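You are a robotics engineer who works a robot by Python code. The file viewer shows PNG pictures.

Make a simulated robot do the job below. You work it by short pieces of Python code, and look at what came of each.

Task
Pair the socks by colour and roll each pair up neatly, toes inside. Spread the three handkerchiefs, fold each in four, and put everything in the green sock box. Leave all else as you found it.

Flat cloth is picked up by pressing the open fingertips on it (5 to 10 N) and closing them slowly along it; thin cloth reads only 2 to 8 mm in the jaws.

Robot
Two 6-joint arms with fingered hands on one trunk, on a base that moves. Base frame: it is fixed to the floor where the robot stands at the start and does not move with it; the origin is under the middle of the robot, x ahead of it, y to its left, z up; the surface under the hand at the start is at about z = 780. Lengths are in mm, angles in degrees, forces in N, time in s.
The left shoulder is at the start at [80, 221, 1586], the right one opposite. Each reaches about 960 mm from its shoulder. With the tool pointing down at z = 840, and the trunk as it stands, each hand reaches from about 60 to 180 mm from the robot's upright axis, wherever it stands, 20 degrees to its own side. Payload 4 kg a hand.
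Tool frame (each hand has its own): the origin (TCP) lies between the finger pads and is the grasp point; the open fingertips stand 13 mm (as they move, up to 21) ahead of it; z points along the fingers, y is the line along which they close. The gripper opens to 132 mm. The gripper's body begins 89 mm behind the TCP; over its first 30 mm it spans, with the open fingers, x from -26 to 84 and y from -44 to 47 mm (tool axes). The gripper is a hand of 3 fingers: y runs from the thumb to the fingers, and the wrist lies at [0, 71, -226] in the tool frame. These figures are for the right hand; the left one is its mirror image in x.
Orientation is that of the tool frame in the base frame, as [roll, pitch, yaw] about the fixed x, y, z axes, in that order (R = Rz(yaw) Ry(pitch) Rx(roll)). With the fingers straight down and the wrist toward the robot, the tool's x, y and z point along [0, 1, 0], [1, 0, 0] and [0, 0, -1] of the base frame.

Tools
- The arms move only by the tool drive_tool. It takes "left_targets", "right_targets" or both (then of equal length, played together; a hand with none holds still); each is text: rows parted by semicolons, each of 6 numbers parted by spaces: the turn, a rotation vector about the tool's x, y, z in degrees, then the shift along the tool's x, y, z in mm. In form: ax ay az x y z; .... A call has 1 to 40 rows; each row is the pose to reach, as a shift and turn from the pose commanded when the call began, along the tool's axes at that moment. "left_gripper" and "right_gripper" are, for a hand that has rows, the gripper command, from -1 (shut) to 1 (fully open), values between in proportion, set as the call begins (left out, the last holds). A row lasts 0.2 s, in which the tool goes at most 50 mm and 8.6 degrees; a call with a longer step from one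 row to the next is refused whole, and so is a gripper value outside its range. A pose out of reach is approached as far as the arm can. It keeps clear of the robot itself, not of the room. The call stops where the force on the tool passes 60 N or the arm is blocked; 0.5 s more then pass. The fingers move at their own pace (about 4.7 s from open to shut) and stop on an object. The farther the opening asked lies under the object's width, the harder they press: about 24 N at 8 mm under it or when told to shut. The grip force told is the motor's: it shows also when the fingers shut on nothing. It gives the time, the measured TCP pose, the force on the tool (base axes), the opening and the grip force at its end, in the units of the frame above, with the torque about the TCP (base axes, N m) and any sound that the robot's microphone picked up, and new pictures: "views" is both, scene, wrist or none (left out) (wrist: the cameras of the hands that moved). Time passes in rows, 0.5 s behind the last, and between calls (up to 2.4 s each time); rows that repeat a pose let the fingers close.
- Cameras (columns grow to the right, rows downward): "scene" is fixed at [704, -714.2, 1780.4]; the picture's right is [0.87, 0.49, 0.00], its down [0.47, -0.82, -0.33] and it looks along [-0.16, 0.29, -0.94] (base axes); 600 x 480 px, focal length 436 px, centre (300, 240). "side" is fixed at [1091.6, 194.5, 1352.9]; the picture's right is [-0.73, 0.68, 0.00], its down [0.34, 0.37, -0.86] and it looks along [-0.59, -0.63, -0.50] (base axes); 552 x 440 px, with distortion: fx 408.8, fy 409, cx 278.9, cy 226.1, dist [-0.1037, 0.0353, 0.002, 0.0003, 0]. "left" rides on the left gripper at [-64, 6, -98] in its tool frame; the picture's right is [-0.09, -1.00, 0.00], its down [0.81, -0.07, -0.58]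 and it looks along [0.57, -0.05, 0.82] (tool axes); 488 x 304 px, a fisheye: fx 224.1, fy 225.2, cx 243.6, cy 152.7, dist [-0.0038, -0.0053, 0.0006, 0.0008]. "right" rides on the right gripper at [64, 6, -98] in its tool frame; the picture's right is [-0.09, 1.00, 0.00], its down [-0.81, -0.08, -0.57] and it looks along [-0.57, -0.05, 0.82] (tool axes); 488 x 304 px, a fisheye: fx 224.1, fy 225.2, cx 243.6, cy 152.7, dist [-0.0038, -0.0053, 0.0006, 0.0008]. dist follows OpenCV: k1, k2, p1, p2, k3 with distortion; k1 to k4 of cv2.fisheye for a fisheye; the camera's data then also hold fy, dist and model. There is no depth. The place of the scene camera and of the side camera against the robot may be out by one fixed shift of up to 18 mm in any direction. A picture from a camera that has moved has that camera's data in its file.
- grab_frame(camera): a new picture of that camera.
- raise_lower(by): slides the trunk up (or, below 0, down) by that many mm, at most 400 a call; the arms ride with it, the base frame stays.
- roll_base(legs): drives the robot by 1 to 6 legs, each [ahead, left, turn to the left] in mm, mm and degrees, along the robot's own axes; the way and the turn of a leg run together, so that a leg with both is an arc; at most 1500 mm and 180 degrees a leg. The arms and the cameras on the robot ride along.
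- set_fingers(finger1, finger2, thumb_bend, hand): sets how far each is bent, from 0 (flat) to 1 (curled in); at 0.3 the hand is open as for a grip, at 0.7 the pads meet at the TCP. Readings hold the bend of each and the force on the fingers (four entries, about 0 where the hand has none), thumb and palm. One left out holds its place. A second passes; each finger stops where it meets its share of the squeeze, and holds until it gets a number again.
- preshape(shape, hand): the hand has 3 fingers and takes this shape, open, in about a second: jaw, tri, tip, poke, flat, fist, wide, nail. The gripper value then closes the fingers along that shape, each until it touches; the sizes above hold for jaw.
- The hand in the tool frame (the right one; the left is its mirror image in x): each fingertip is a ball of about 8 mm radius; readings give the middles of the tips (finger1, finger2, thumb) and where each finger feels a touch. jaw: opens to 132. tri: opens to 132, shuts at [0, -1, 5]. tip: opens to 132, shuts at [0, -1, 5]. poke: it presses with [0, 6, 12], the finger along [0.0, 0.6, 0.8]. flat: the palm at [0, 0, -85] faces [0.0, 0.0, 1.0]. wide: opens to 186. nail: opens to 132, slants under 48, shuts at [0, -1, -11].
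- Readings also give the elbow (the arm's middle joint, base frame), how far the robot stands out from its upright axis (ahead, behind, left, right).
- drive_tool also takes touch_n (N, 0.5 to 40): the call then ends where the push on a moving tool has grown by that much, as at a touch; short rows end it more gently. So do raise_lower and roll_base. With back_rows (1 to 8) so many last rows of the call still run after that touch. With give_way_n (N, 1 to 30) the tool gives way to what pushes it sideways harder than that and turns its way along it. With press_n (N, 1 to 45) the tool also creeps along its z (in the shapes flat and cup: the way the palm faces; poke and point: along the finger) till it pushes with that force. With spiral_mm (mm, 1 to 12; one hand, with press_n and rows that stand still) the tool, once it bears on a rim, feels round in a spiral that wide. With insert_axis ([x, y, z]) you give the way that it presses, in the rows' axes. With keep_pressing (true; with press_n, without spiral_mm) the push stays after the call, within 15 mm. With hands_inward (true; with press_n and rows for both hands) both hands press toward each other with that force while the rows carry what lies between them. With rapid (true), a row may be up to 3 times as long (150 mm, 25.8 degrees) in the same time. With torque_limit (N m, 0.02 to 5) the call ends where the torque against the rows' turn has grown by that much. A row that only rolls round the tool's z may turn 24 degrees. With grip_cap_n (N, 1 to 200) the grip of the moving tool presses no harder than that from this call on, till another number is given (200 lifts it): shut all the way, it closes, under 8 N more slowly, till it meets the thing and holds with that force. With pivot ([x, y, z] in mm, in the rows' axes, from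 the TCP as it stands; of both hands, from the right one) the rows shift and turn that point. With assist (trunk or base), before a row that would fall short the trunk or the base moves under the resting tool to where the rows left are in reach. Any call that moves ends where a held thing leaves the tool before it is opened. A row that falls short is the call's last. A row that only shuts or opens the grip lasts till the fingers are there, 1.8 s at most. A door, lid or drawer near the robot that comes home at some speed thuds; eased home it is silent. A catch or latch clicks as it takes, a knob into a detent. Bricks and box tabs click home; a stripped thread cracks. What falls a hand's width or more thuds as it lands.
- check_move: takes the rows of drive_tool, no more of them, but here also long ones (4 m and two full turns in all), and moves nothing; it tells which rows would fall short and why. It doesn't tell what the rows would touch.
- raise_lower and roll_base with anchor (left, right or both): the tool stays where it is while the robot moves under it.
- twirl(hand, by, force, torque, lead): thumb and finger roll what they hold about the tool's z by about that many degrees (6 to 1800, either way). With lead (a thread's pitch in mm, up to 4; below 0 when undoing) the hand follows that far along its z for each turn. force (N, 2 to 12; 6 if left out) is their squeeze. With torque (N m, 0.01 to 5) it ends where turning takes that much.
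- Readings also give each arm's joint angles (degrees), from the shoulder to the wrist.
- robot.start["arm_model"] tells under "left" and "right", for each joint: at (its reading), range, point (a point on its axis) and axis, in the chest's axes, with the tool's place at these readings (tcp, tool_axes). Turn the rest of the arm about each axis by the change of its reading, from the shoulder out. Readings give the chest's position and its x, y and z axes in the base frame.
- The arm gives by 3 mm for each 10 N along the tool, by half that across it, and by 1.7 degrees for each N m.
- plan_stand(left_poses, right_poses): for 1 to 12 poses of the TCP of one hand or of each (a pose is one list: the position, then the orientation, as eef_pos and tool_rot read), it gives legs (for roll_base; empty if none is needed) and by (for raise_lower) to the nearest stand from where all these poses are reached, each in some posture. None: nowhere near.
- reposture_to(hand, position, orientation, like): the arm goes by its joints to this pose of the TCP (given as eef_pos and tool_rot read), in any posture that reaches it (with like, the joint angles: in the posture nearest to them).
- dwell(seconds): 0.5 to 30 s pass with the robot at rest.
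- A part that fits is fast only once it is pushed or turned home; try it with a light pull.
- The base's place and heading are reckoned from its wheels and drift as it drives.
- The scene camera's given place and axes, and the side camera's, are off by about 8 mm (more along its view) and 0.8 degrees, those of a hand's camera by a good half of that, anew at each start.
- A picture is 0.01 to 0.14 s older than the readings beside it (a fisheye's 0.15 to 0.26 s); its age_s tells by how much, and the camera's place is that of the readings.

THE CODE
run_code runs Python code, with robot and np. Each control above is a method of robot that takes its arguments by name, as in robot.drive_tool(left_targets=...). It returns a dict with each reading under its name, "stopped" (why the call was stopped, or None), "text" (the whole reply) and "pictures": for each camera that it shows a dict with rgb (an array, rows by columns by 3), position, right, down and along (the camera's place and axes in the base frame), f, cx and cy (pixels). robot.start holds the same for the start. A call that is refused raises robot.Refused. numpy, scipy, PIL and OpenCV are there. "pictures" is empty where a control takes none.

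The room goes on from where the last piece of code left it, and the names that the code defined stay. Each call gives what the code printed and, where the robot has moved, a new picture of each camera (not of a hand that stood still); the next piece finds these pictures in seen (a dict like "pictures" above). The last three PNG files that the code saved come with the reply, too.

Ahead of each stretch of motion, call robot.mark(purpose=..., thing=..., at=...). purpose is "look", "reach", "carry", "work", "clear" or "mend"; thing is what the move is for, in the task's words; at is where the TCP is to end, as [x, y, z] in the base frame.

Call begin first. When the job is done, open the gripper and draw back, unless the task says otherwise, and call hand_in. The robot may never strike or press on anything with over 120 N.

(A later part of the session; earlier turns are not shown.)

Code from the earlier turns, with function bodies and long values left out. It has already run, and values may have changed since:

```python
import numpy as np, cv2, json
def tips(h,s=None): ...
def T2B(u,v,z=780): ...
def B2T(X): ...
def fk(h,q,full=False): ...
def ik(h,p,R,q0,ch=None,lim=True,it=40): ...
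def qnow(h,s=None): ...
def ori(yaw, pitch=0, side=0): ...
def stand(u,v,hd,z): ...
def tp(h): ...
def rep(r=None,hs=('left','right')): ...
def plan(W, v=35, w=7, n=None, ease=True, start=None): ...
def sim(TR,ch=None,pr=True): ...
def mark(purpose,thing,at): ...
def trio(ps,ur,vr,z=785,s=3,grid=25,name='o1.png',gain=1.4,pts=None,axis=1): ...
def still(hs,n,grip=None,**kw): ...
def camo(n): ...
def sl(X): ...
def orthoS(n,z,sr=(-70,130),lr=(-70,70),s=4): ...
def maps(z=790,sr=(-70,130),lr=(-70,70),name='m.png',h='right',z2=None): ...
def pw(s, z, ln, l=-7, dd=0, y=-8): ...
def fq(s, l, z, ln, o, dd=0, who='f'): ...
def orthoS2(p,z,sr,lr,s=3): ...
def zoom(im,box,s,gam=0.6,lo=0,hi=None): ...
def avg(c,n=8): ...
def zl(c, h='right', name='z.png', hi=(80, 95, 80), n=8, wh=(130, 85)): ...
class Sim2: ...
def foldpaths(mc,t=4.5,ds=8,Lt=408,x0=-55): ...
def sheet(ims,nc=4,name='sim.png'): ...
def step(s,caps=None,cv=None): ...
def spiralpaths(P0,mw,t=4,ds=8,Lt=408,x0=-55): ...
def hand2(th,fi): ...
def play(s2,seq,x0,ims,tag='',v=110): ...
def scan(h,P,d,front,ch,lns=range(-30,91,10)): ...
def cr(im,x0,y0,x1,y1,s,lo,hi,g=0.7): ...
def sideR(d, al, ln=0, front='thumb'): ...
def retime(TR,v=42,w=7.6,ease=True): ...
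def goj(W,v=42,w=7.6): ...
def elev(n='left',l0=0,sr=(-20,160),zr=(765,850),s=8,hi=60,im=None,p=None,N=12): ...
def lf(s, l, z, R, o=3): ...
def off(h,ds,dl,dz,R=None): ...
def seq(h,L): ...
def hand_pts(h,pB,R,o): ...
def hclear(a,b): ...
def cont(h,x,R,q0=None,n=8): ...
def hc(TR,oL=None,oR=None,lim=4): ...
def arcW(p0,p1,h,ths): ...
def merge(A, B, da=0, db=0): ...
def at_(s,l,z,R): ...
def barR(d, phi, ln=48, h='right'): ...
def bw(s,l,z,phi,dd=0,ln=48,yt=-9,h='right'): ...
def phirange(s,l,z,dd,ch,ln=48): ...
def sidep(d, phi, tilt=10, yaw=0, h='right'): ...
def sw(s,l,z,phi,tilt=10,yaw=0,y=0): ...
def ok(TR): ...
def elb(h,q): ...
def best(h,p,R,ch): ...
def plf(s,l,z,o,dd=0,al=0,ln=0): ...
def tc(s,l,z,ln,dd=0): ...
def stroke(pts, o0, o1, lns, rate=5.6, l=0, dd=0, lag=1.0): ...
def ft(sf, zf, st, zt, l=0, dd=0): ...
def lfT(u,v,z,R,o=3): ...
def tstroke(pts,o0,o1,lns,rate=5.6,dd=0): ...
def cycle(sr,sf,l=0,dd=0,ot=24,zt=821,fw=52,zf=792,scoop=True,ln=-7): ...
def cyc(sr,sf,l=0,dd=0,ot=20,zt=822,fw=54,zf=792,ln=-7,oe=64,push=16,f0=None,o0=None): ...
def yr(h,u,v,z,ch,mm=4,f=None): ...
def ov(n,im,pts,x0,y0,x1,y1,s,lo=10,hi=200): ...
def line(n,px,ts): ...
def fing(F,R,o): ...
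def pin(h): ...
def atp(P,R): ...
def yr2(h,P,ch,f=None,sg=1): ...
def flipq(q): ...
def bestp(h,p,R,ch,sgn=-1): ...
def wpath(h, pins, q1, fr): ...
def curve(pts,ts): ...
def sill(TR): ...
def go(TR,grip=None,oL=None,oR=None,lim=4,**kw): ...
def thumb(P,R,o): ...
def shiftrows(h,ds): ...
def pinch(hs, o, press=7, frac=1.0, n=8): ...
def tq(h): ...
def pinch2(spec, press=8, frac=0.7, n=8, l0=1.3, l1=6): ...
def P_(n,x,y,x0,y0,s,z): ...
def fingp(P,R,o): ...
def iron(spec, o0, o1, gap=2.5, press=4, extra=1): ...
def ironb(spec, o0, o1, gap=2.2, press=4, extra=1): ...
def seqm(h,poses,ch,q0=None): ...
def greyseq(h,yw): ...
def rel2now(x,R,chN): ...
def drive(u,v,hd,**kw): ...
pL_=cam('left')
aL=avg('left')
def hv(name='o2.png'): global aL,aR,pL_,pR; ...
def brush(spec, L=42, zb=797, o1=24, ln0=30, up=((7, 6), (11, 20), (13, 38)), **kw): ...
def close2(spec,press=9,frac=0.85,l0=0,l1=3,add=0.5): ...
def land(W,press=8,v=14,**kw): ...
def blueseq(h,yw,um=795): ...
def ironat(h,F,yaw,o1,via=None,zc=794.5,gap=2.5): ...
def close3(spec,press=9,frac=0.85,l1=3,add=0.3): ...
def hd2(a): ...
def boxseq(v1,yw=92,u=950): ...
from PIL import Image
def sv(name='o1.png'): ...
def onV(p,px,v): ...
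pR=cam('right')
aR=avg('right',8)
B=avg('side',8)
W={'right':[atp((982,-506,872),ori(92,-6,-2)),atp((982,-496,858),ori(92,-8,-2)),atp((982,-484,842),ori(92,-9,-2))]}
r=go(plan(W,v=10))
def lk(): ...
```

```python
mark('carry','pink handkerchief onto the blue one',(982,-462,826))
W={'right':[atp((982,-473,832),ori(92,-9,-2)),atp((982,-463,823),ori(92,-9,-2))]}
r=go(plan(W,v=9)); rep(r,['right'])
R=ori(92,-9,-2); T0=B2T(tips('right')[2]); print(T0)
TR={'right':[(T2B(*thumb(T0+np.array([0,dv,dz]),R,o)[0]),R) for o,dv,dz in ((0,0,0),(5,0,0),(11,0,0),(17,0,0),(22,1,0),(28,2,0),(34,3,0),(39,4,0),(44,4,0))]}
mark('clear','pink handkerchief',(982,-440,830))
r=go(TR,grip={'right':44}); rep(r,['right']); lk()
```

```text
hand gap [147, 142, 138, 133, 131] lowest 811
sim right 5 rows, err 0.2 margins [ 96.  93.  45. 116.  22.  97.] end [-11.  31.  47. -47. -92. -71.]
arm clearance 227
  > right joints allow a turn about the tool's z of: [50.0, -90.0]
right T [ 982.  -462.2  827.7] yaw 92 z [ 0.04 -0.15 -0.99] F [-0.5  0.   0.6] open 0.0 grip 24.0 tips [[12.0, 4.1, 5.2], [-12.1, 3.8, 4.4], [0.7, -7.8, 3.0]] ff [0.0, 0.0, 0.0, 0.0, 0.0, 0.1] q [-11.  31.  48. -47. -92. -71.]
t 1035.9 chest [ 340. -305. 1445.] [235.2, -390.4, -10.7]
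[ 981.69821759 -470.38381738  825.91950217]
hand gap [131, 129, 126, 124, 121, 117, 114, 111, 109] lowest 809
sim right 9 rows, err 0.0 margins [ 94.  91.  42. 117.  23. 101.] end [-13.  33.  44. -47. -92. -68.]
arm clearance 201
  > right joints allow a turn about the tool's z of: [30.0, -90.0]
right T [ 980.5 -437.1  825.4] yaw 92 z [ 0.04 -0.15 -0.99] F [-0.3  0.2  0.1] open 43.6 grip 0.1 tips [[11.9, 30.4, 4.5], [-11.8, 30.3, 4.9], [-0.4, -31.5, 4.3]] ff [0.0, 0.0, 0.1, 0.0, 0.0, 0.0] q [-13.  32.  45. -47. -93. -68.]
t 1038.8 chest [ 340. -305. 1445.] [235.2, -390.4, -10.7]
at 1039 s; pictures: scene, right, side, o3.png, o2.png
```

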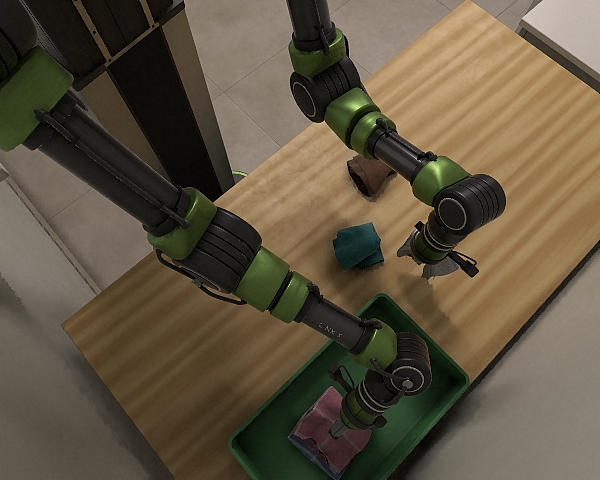

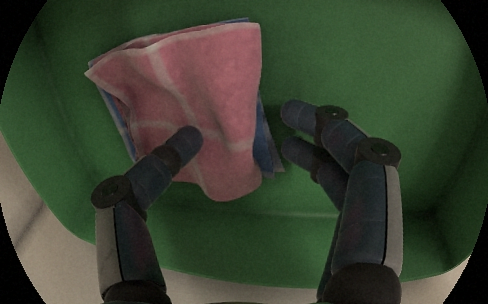

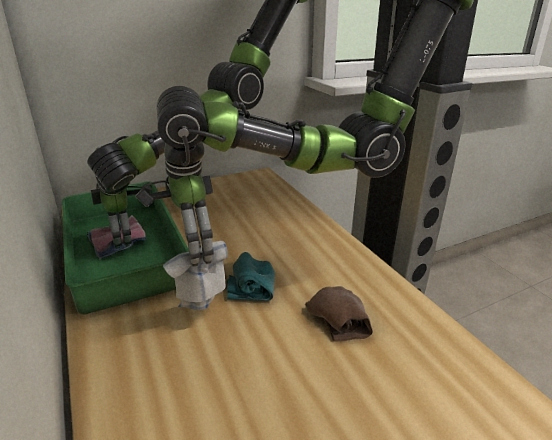

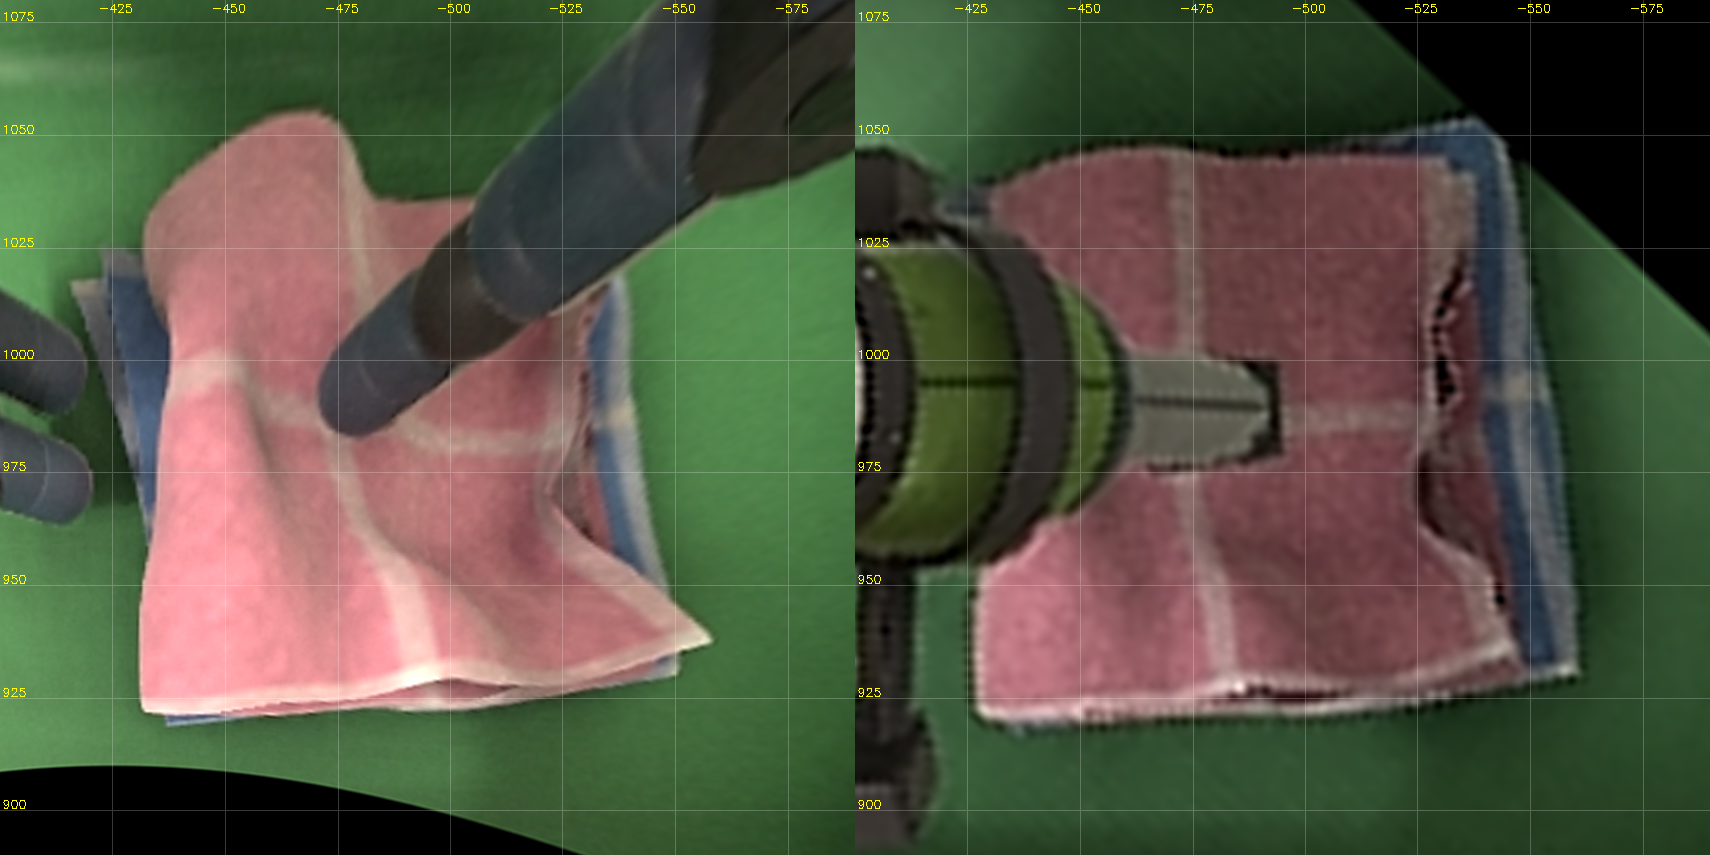

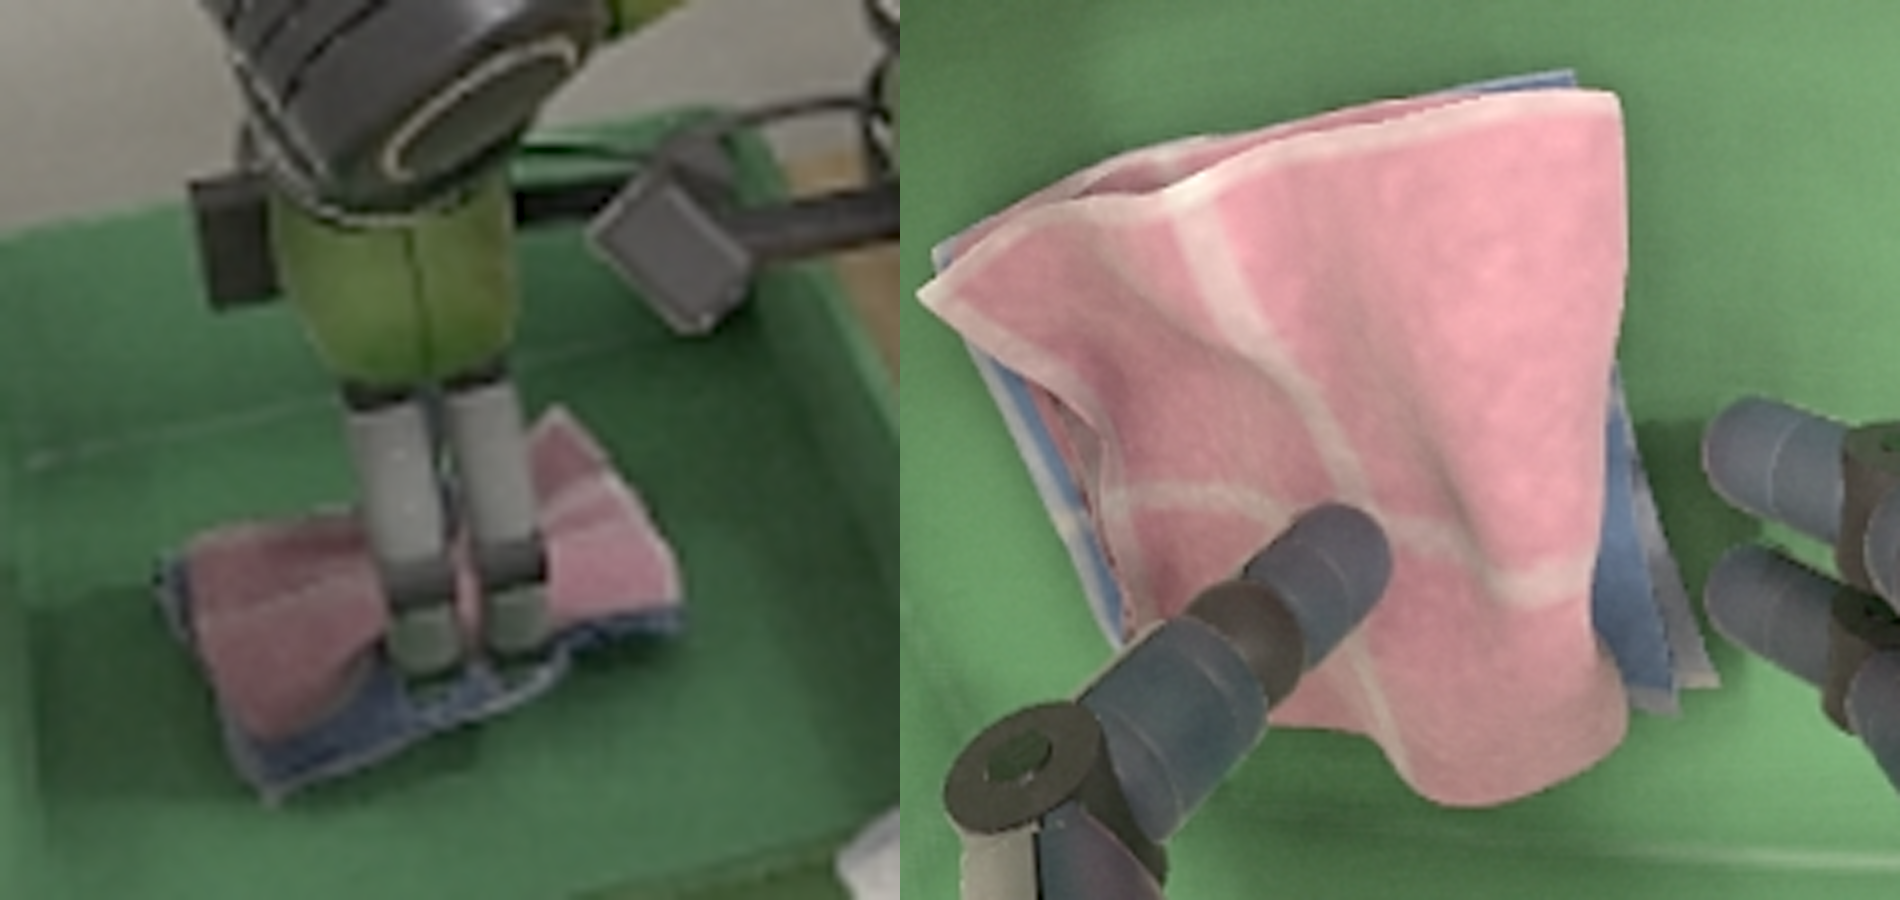

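```python
for sd in (-2,-5,-8):
    x=fingp((1015,-447,801),ori(92,-5,sd),44); q,e,m=ik('right',T2B(*x[0]),x[1],qnow('right')); print(sd,round(e,1),q.round())
def chk2(h,poses,ch,q0):
    out=[]; q=q0
    for x,R in poses:
        q,e,m=ik(h,T2B(*x),R,q,ch,lim=False,it=80); out.append((round(e),round(min(m[0],m[1],m[2]-8,m[3],m[4],m[5])),elb(h,q).round().astype(int).tolist()))
    return out
for st in ((339,-305,6),(335,-370,-4),(335,-330,-7),(335,-380,-7)):
  for z in (1445,1400,1370):
    ch=stand(*st,z); print(st,z)
    L1=[atp((1020,-230,975),ori(90,28,-10)),atp((1020,-250,885),ori(90,28,-8)),atp((1020,-300,855),ori(90,30,-8)),atp((1020,-366,809),ori(90,32,-8)),atp((1020,-340,800),ori(90,-3,-8))]
    print('  L1',[o[:2] for o in chk2('left',L1,ch,qnow('left'))])
    L3=[((922,-325,930),ori(88,0,-8)),((922,-325,800),ori(88,0,0))]
    print('  L3',[o[:2] for o in chk2('left',L3,ch,qnow('left'))], ' L2',[o[:2] for o in chk2('left',[((700,-50,900),ori(130,-10)),((638,0,880),ori(169,-15)),((638,0,800),ori(169,-6))],ch,qnow('left'))])
    print('  R',chk2('right',[((800,-400,900),ori(130,-10)),((750,-185,890),ori(162,-15)),((750,-185,800),ori(162,-6)),((900,-450,930),ori(175,-15)),((975,-588,900),ori(178,-10)),((975,-588,800),ori(178,-6))],ch,qnow('right')))
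```

```text
-2 0.1 [ -7.  42.  27. -45. -80. -66.]
-5 0.3 [ -7.  37.  36. -46. -81. -66.]
-8 0.1 [ -7.  33.  42. -46. -81. -66.]
(339, -305, 6) 1445
  L1 [(0, 27), (0, 19), (26, 19), (77, 19), (38, -2)]
  L3 [(0, 32), (0, 29)]  L2 [(0, 19), (0, 14), (0, 27)]
  R [(0, 21, [87, -214, -376]), (0, 28, [117, -160, -370]), (0, 37, [128, -154, -367]), (0, 13, [82, -219, -376]), (0, -17, [164, -243, -365]), (0, -19, [184, -248, -360])]
(339, -305, 6) 1400
  L1 [(0, 20), (0, 34), (13, 0), (62, 0), (15, -1)]
  L3 [(0, 27), (0, 40)]  L2 [(0, 12), (0, 6), (0, 19)]
  R [(0, 16, [94, -210, -376]), (0, 23, [119, -156, -369]), (0, 32, [125, -158, -368]), (0, 11, [93, -217, -376]), (0, -16, [171, -245, -364]), (0, -17, [178, -246, -361])]
(339, -305, 6) 1370
  L1 [(0, 16), (0, 30), (0, 17), (44, 17), (0, 20)]
  L3 [(0, 23), (0, 36)]  L2 [(0, 8), (0, 1), (0, 13)]
  R [(0, 13, [102, -206, -375]), (0, 20, [123, -151, -367]), (0, 28, [125, -158, -368]), (0, 9, [104, -216, -375]), (0, -15, [178, -247, -362]), (0, -17, [178, -246, -362])]
(335, -370, -4) 1445
  L1 [(0, 18), (0, 33), (0, 34), (26, -6), (0, -19)]
  L3 [(0, 25), (0, 37)]  L2 [(0, 15), (0, 17), (0, 29)]
  R [(0, 18, [143, -157, -365]), (0, 30, [142, -71, -340]), (0, 41, [160, -58, -330]), (0, 24, [138, -189, -370]), (0, -4, [203, -208, -355]), (0, -3, [227, -206, -345])]
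(335, -370, -4) 1400
  L1 [(0, 12), (0, 25), (0, 33), (0, 7), (0, 39)]
  L3 [(0, 19), (0, 31)]  L2 [(0, 10), (0, 10), (0, 21)]
  R [(0, 13, [148, -152, -364]), (0, 26, [142, -71, -340]), (0, 35, [155, -68, -336]), (0, 20, [147, -185, -368]), (0, -4, [208, -207, -353]), (0, -4, [219, -207, -348])]
(335, -370, -4) 1370
  L1 [(0, 8), (0, 21), (0, 28), (0, 26), (0, 39)]
  L3 [(0, 16), (0, 27)]  L2 [(0, 7), (0, 5), (0, 16)]
  R [(0, 10, [153, -147, -361]), (0, 23, [143, -67, -338]), (0, 32, [154, -70, -337]), (0, 18, [156, -181, -366]), (0, -5, [214, -207, -350]), (0, -4, [217, -207, -349])]
(335, -330, -7) 1445
  L1 [(0, 19), (0, 33), (0, 32), (30, -8), (0, -21)]
  L3 [(0, 27), (0, 40)]  L2 [(0, 17), (0, 14), (0, 26)]
  R [(0, 21, [136, -167, -368]), (0, 32, [132, -97, -352]), (0, 42, [148, -84, -344]), (0, 18, [138, -192, -370]), (0, -10, [215, -210, -350]), (0, -10, [242, -208, -338])]
(335, -330, -7) 1400
  L1 [(0, 12), (0, 26), (0, 34), (9, 1), (0, -37)]
  L3 [(0, 22), (0, 33)]  L2 [(0, 10), (0, 6), (0, 18)]
  R [(0, 17, [141, -163, -367]), (0, 28, [133, -94, -351]), (0, 36, [144, -91, -348]), (0, 15, [147, -188, -368]), (0, -9, [220, -210, -348]), (0, -10, [232, -209, -343])]
(335, -330, -7) 1370
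  L1 [(0, 8), (0, 21), (0, 29), (0, 21), (0, 41)]
  L3 [(0, 18), (0, 29)]  L2 [(0, 6), (0, 1), (0, 13)]
  R [(0, 13, [147, -158, -365]), (0, 25, [134, -90, -349]), (0, 33, [143, -93, -348]), (0, 13, [156, -185, -366]), (0, -9, [226, -210, -346]), (0, -10, [230, -209, -344])]
(335, -380, -7) 1445
  L1 [(0, 17), (0, 31), (0, 39), (12, 10), (0, 31)]
  L3 [(0, 23), (0, 35)]  L2 [(0, 12), (0, 18), (0, 30)]
  R [(0, 18, [151, -140, -361]), (0, 32, [141, -52, -331]), (0, 41, [161, -35, -317]), (0, 25, [149, -177, -367]), (0, -2, [213, -196, -350]), (0, 0, [239, -192, -338])]
(335, -380, -7) 1400
  L1 [(0, 10), (0, 23), (0, 31), (0, 26), (0, 41)]
  L3 [(0, 18), (0, 29)]  L2 [(0, 7), (0, 11), (0, 22)]
  R [(0, 14, [155, -136, -359]), (0, 27, [141, -53, -331]), (0, 37, [156, -47, -326]), (0, 22, [157, -173, -365]), (0, -3, [218, -195, -348]), (0, -1, [230, -194, -343])]
(335, -380, -7) 1370
  L1 [(0, 6), (0, 19), (0, 26), (0, 35), (0, 37)]
  L3 [(0, 14), (0, 25)]  L2 [(0, 4), (0, 6), (0, 17)]
  R [(0, 11, [160, -131, -357]), (0, 25, [142, -50, -330]), (0, 33, [154, -51, -328]), (0, 19, [165, -168, -362]), (0, -3, [224, -194, -346]), (0, -2, [228, -194, -344])]
at 1039 s; pictures: none, as the robot has not moved
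```

```python
R=ori(92,-7,-4)
mark('work','press the pink handkerchief fold flat',(1012,-476,808))
print([B2T(t).round() for t in tips('right')])
r=go(plan({'right':[fingp((990,-415,836),ori(92,-8,-3),44),fingp((1008,-442,840),R,44),fingp((1012,-446,815),R,44),fingp((1012,-444,803),R,44)]},v=11)); print(tq('right'))
r=still(['right'],3,press_n=3.5); rep(r,['right']); print([B2T(t).round() for t in tips('right')]); lk()
```

```text
[array([ 968., -408.,  816.]), array([ 991., -407.,  816.]), array([ 982., -469.,  826.])]
hand gap [111, 115, 121, 129, 141, 151, 155, 160, 161, 161, 161] lowest 793
sim right 11 rows, err 0.2 margins [ 94.  86.  31. 117.  21.  99.] end [ -8.  38.  33. -47. -83. -65.]
arm clearance 204
(array([ 0.034, -0.028,  0.011]), array([-0.1,  0.9,  1.7]))
  > right joints allow a turn about the tool's z of: [10.0, -90.0]
right T [1013.6 -473.6  810.6] yaw 92 z [ 0.07 -0.12 -0.99] F [0.2 0.9 1.4] open 43.2 grip 0.0 tips [[11.9, 30.4, 4.5], [-12.0, 29.9, 6.8], [-0.4, -31.5, 4.3]] ff [0.1, 0.1, 0.1, 0.0, 0.0, 0.0] q [ -8.  38.  34. -47. -83. -65.]
t 1042.8 chest [ 340. -305. 1445.] [235.2, -390.4, -10.7]
[array([1001., -445.,  802.]), array([1025., -444.,  801.]), array([1015., -505.,  810.])]
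at 1043 s; pictures: scene, right, side, o3.png, o2.png
```

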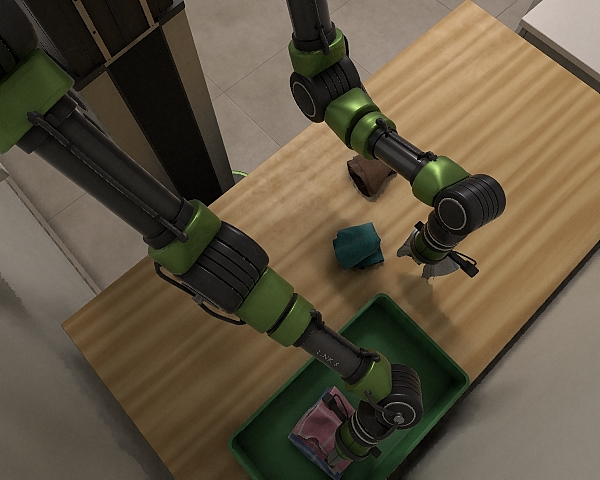

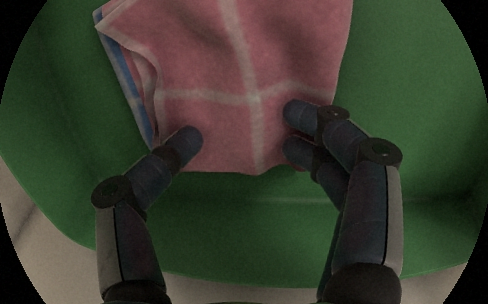

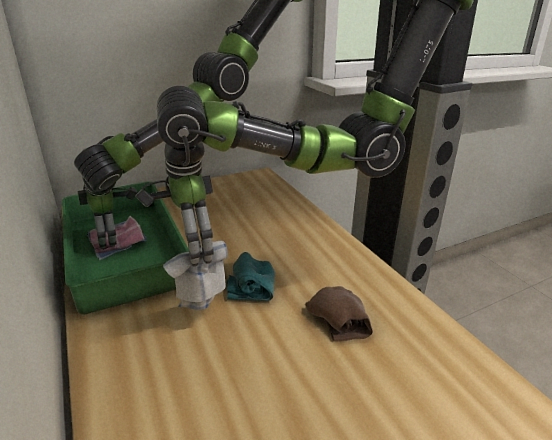

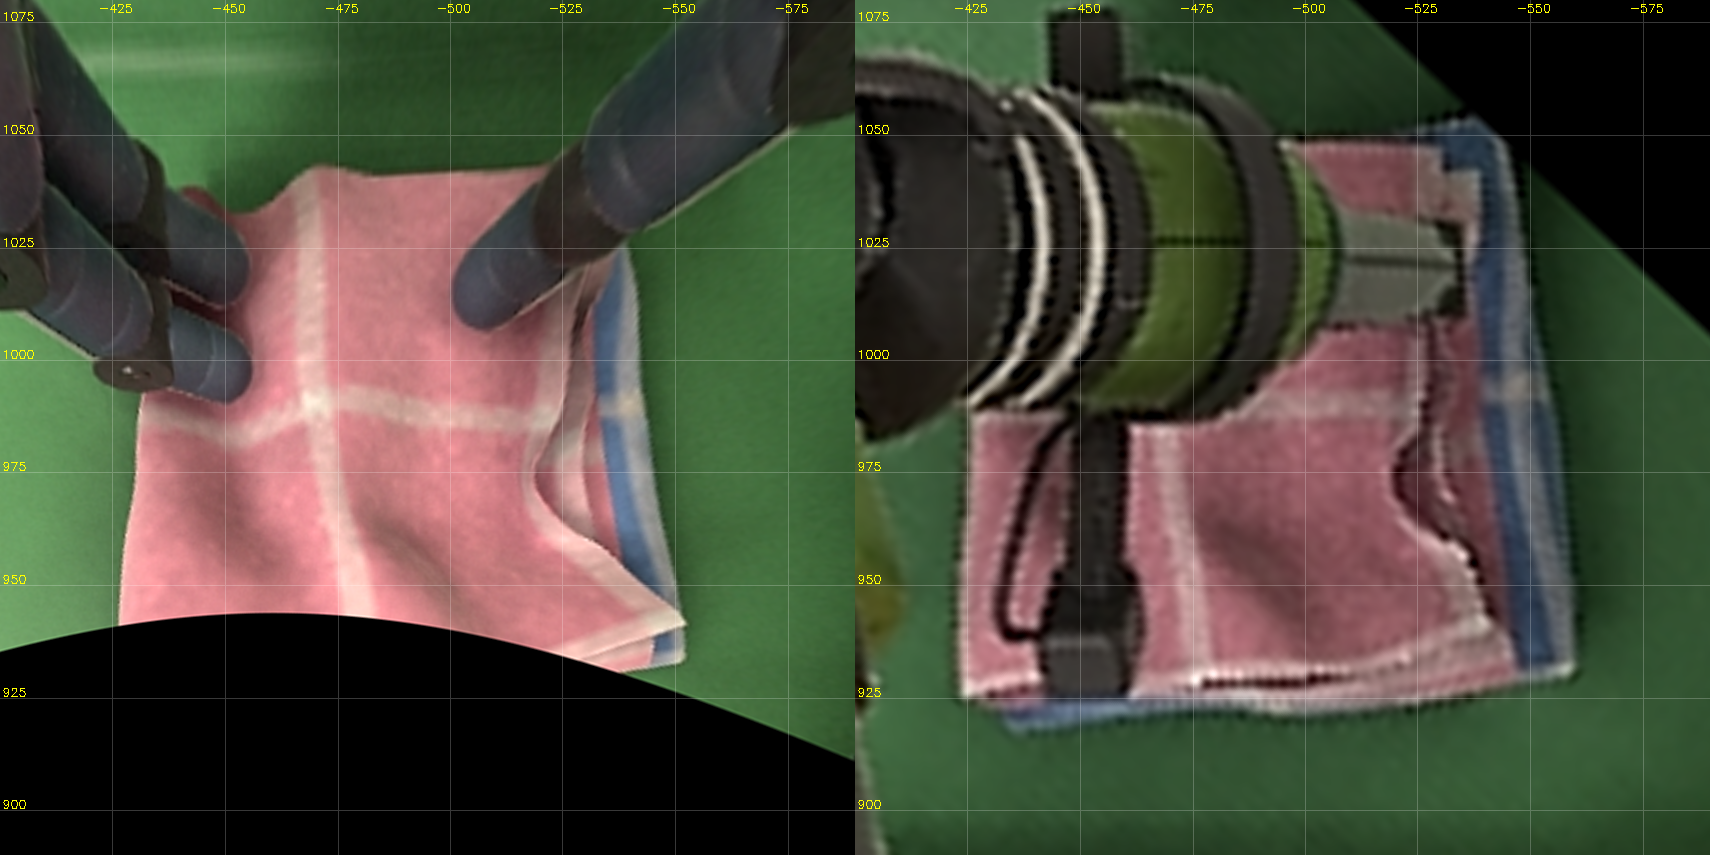

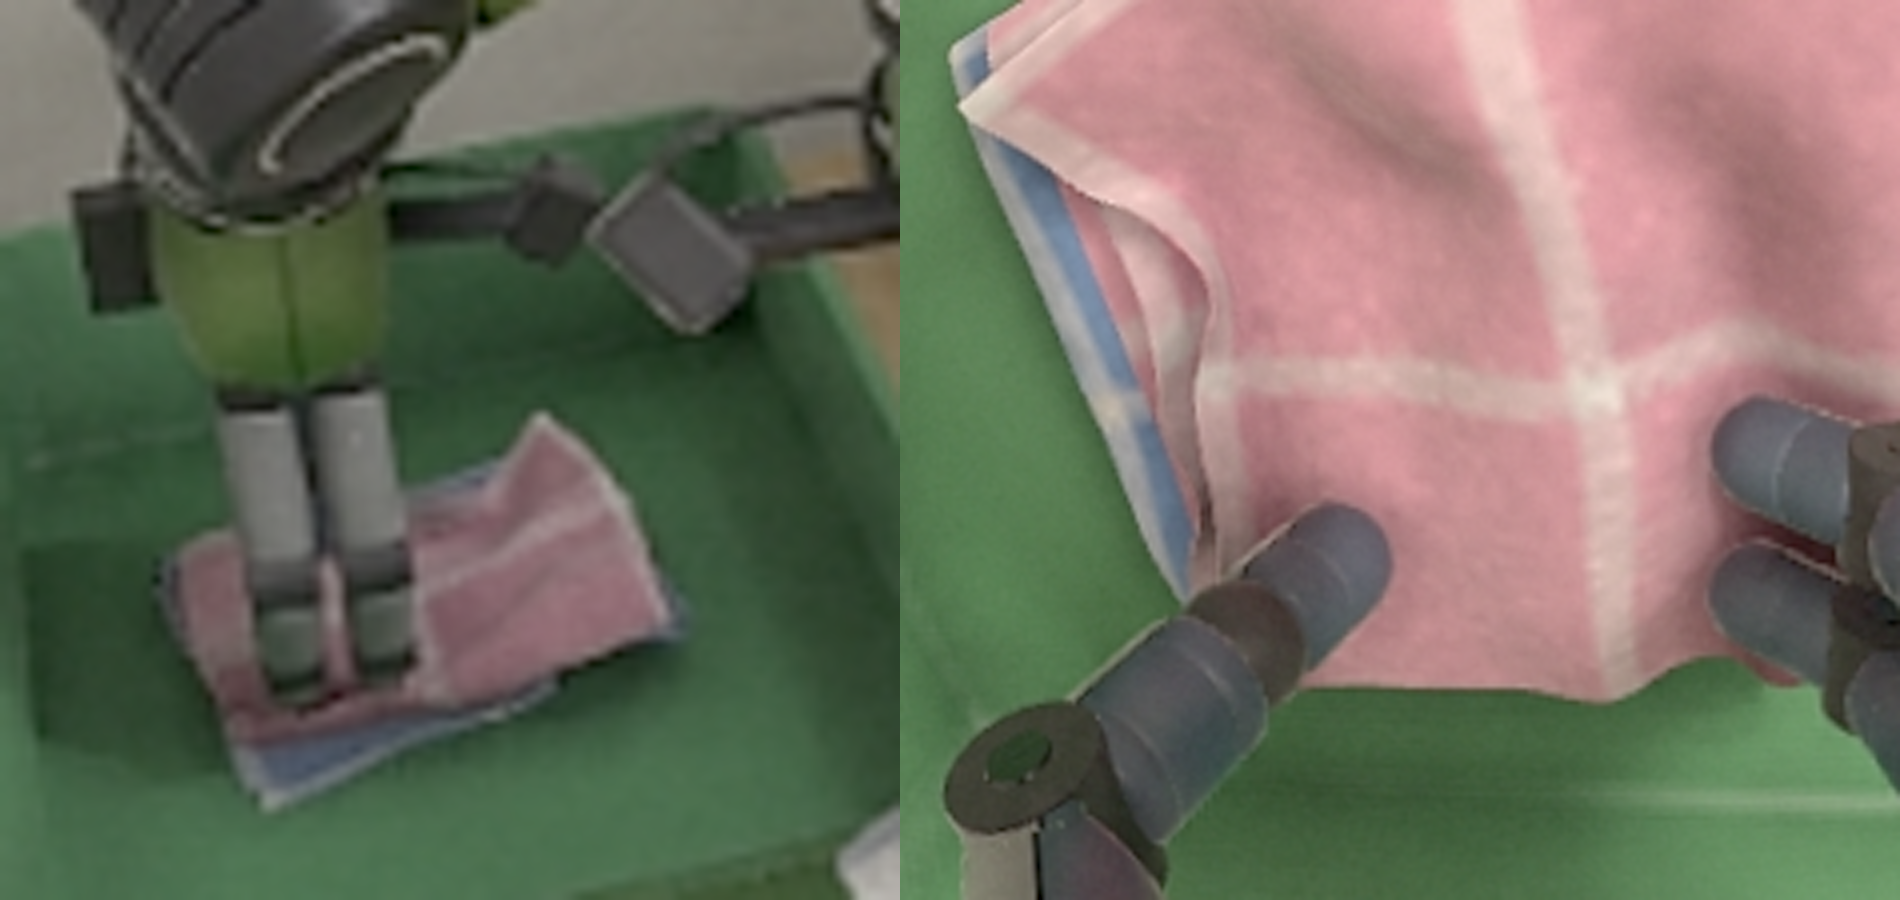

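```python
chN=stand(335,-378,-6,1445)
def tonow(x): p,R=rel2now(x[0],x[1],chN); return (tuple(B2T(p)),R)
Rp=tonow(((785,-555,965),ori(112,-8,-14))); Lp=tonow(atp((1015,-262,982),ori(90,28,-9)))
print(np.round(Rp[0]),np.round(Lp[0]))
W={'right':[((1010,-473,850),ori(93,-6,-5)),((965,-462,905),ori(102,-6,-10)),Rp],'left':[(tuple(tp('left')+[12,6,22]),ori(90,27,-2)),(tuple(tp('left')+[45,22,44]),ori(95,28,-5)),Lp]}
TR=plan(W,v=30); print(sim(TR),sill(TR)); hc(TR,oR=100); print(ok(TR))
q=ik('right',T2B(*Rp[0]),Rp[1],qnow('right'))[0]; ch2=stand(335,-378,-6,1395); _,_,ps,_=fk('right',q,True); print([B2T(x).round() for x in np.array(ps)@ch2[1].T+ch2[0]])
```

```text
[ 815. -386.  964.] [980. -54. 984.]
sim right 12 rows, err 0.1 margins [ 79.  61.  28. 116.  20.  73.] end [-28.  -5. 119. -48. -95. -99.]
sim left 12 rows, err 0.3 margins [ 94.  82.  52. 150.   6.  70.] end [ -9.  31.  77.  10. -98. 102.]
arm clearance 241
True 148
hand gap [160, 157, 148, 139, 135, 136, 143, 155, 172, 192, 212, 223] lowest 801
True
[array([ 389., -604., 1499.]), array([ 389., -604., 1395.]), array([ 392., -603., 1019.]), array([ 499., -561., 1028.]), array([ 697., -482., 1122.]), array([ 728., -525., 1077.])]
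at 1043 s; pictures: scene, side
```

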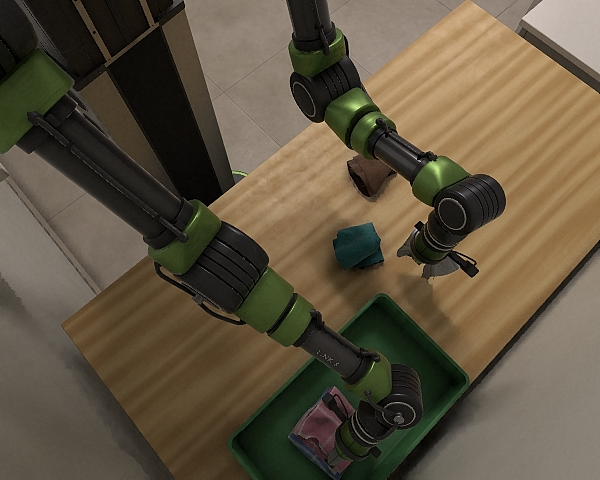

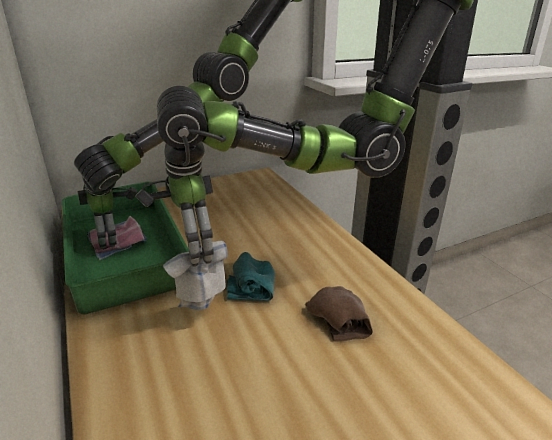

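```python
mark('clear','pink handkerchief',Rp[0])
r=go(TR,grip={'right':100},oR=100); rep(r)
mark('carry','grey handkerchief into the sock box',(1015,-262,985))
r=drive(333,-378,-6); rep(r); hv(); sv()
```

```text
sill gap 148
hand gap [160, 157, 148, 139, 135, 136, 143, 155, 172, 192, 212, 223] lowest 801
sim right 12 rows, err 0.1 margins [ 79.  61.  28. 116.  20.  73.] end [-28.  -5. 119. -48. -95. -99.]
sim left 12 rows, err 0.3 margins [ 94.  82.  52. 150.   6.  70.] end [ -9.  31.  77.  10. -98. 102.]
arm clearance 241
  > left joints allow a turn about the tool's z of: [30.0, -70.0]
  > right joints allow a turn about the tool's z of: [30.0, -70.0]
left T [979.5 -53.  984.1] yaw 102 z [ 0.05  0.49 -0.87] F [-2.3  0.1  0.4] open 0.0 grip 23.7 tips [[-12.0, 2.8, 5.0], [11.9, 3.3, 6.9], [-0.2, -10.5, 3.0]] ff [0.0, 0.0, 0.1, 0.1, 0.1, 0.0] q [ -8.  31.  78.  10. -99. 102.]
right T [ 813.7 -385.2  964.3] yaw 124 z [ 0.27  0.02 -0.96] F [0.  0.5 0.4] open 100.0 grip 0.0 tips [[11.7, 57.2, 4.7], [-12.5, 58.1, 5.9], [-0.3, -57.9, 4.7]] ff [0.0, 0.0, 0.0, 0.1, 0.1, 0.1] q [-28.  -6. 120. -48. -96. -99.]
t 1046.1 chest [ 339. -305. 1445.] [235.2, -390.4, -10.7]
left T [1013.7 -263.3  983.6] yaw 90 z [ 0.15  0.47 -0.87] F [-2.3  0.6 -0.4] open 0.0 grip 23.8 tips [[-12.0, 2.8, 5.0], [11.9, 3.3, 6.9], [-0.2, -10.5, 3.0]] ff [0.1, 0.0, 0.0, 0.0, 0.0, 0.0] q [ -9.  31.  78.  10. -99. 102.]
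right T [ 782.5 -553.2  964.4] yaw 112 z [ 0.27 -0.03 -0.96] F [-0.   0.7  0. ] open 100.0 grip 0.0 tips [[11.7, 57.2, 4.7], [-12.5, 58.1, 5.9], [-0.3, -57.9, 4.7]] ff [0.1, 0.0, 0.0, 0.0, 0.1, 0.1] q [-28.  -6. 120. -48. -96. -99.]
t 1048.1 chest [ 335. -376. 1445.] [209.8, -452.0, -22.8]
at 1049 s; pictures: scene, right, left, side, o2.png, o1.png
```

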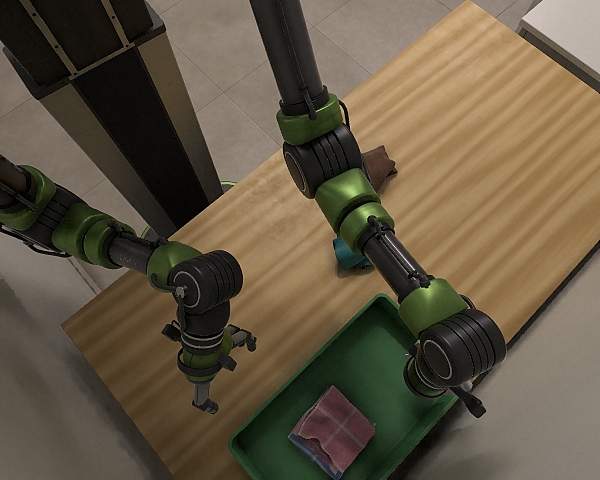

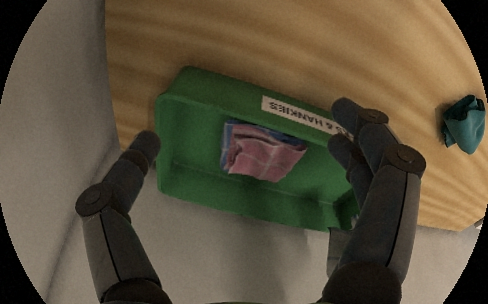

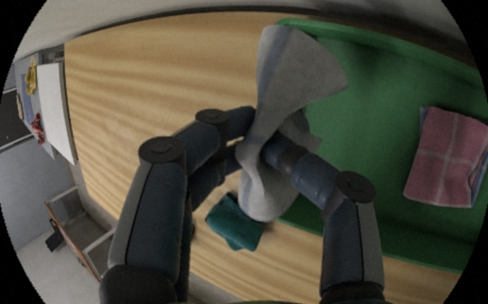

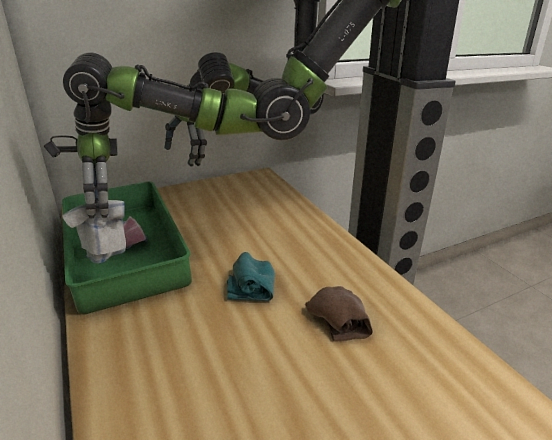

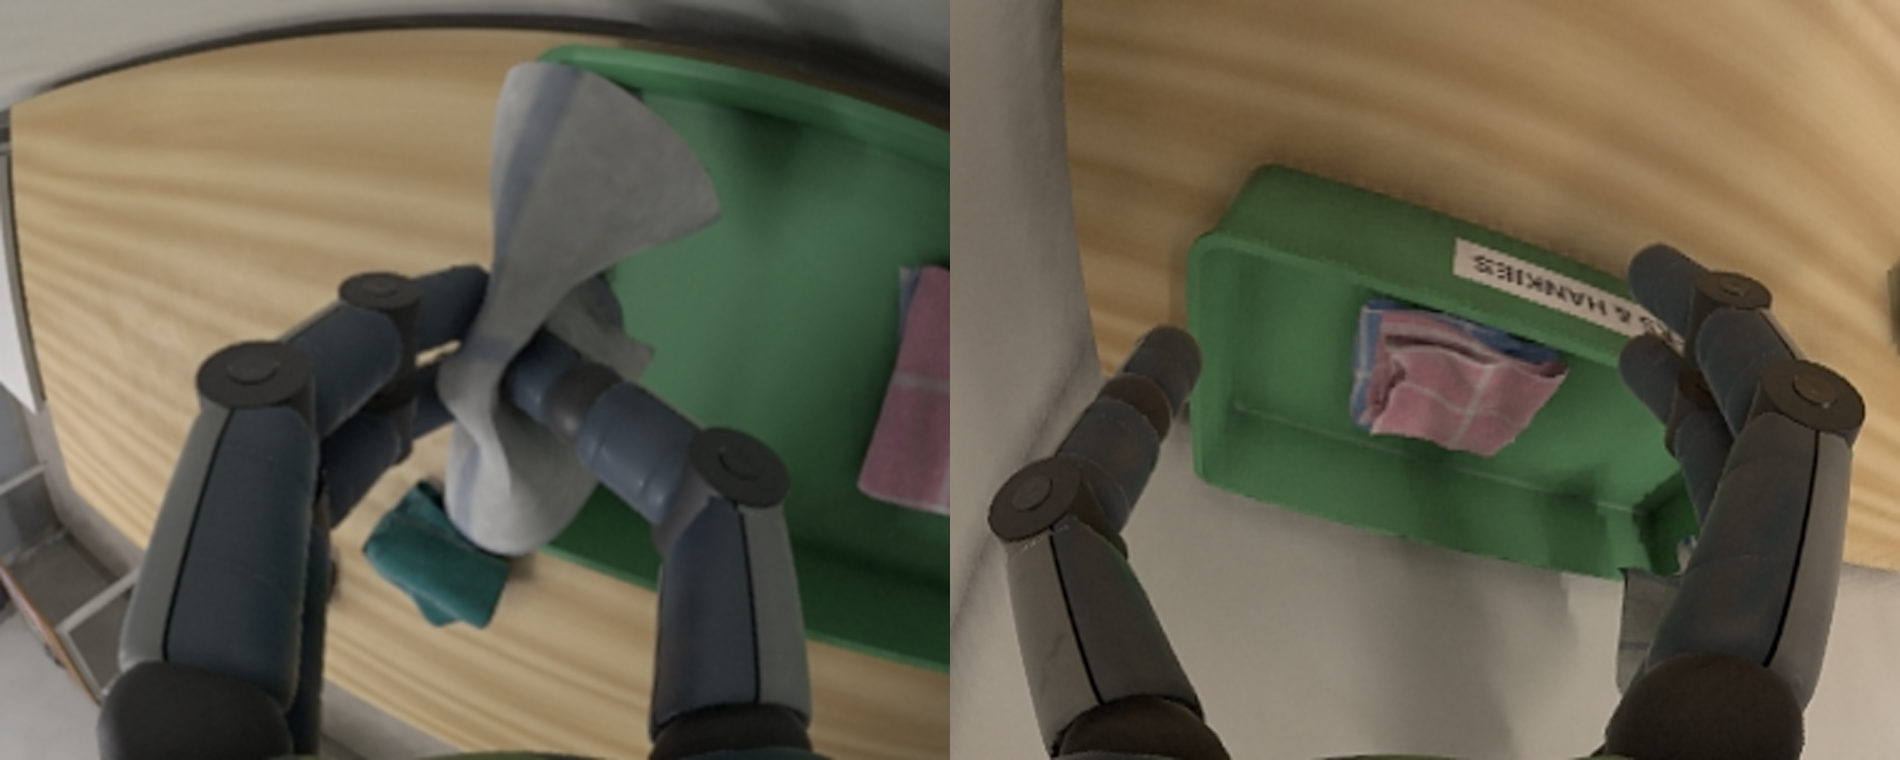

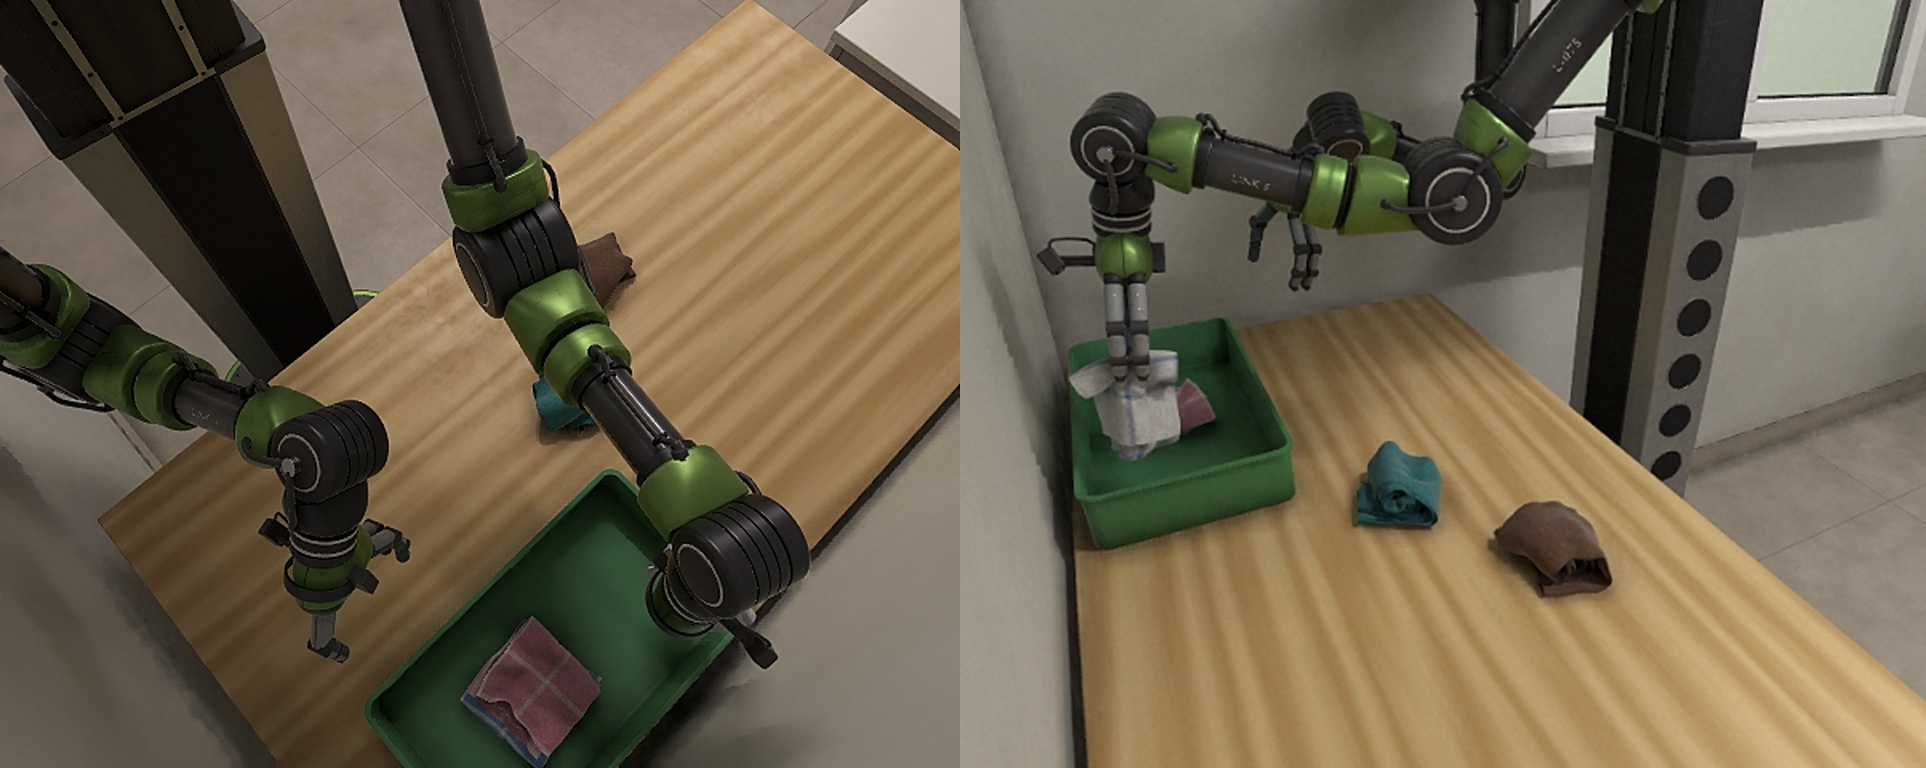

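```python
trio([dict(pL_,rgb=aL),dict(camo('scene'),rgb=avg('scene'))],(820,1150),(-560,-160),z=852,s=2.2,grid=50,name='o1.png',gain=1.6)
B=avg('side',12); Image.fromarray(np.concatenate([cr(B,50,180,160,280,9,0,230,0.7),cr(aR,290,190,400,290,9,0,160,0.7)],1)).save('o3.png')
```

```text
at 1049 s; pictures: o1.png, o3.png
```

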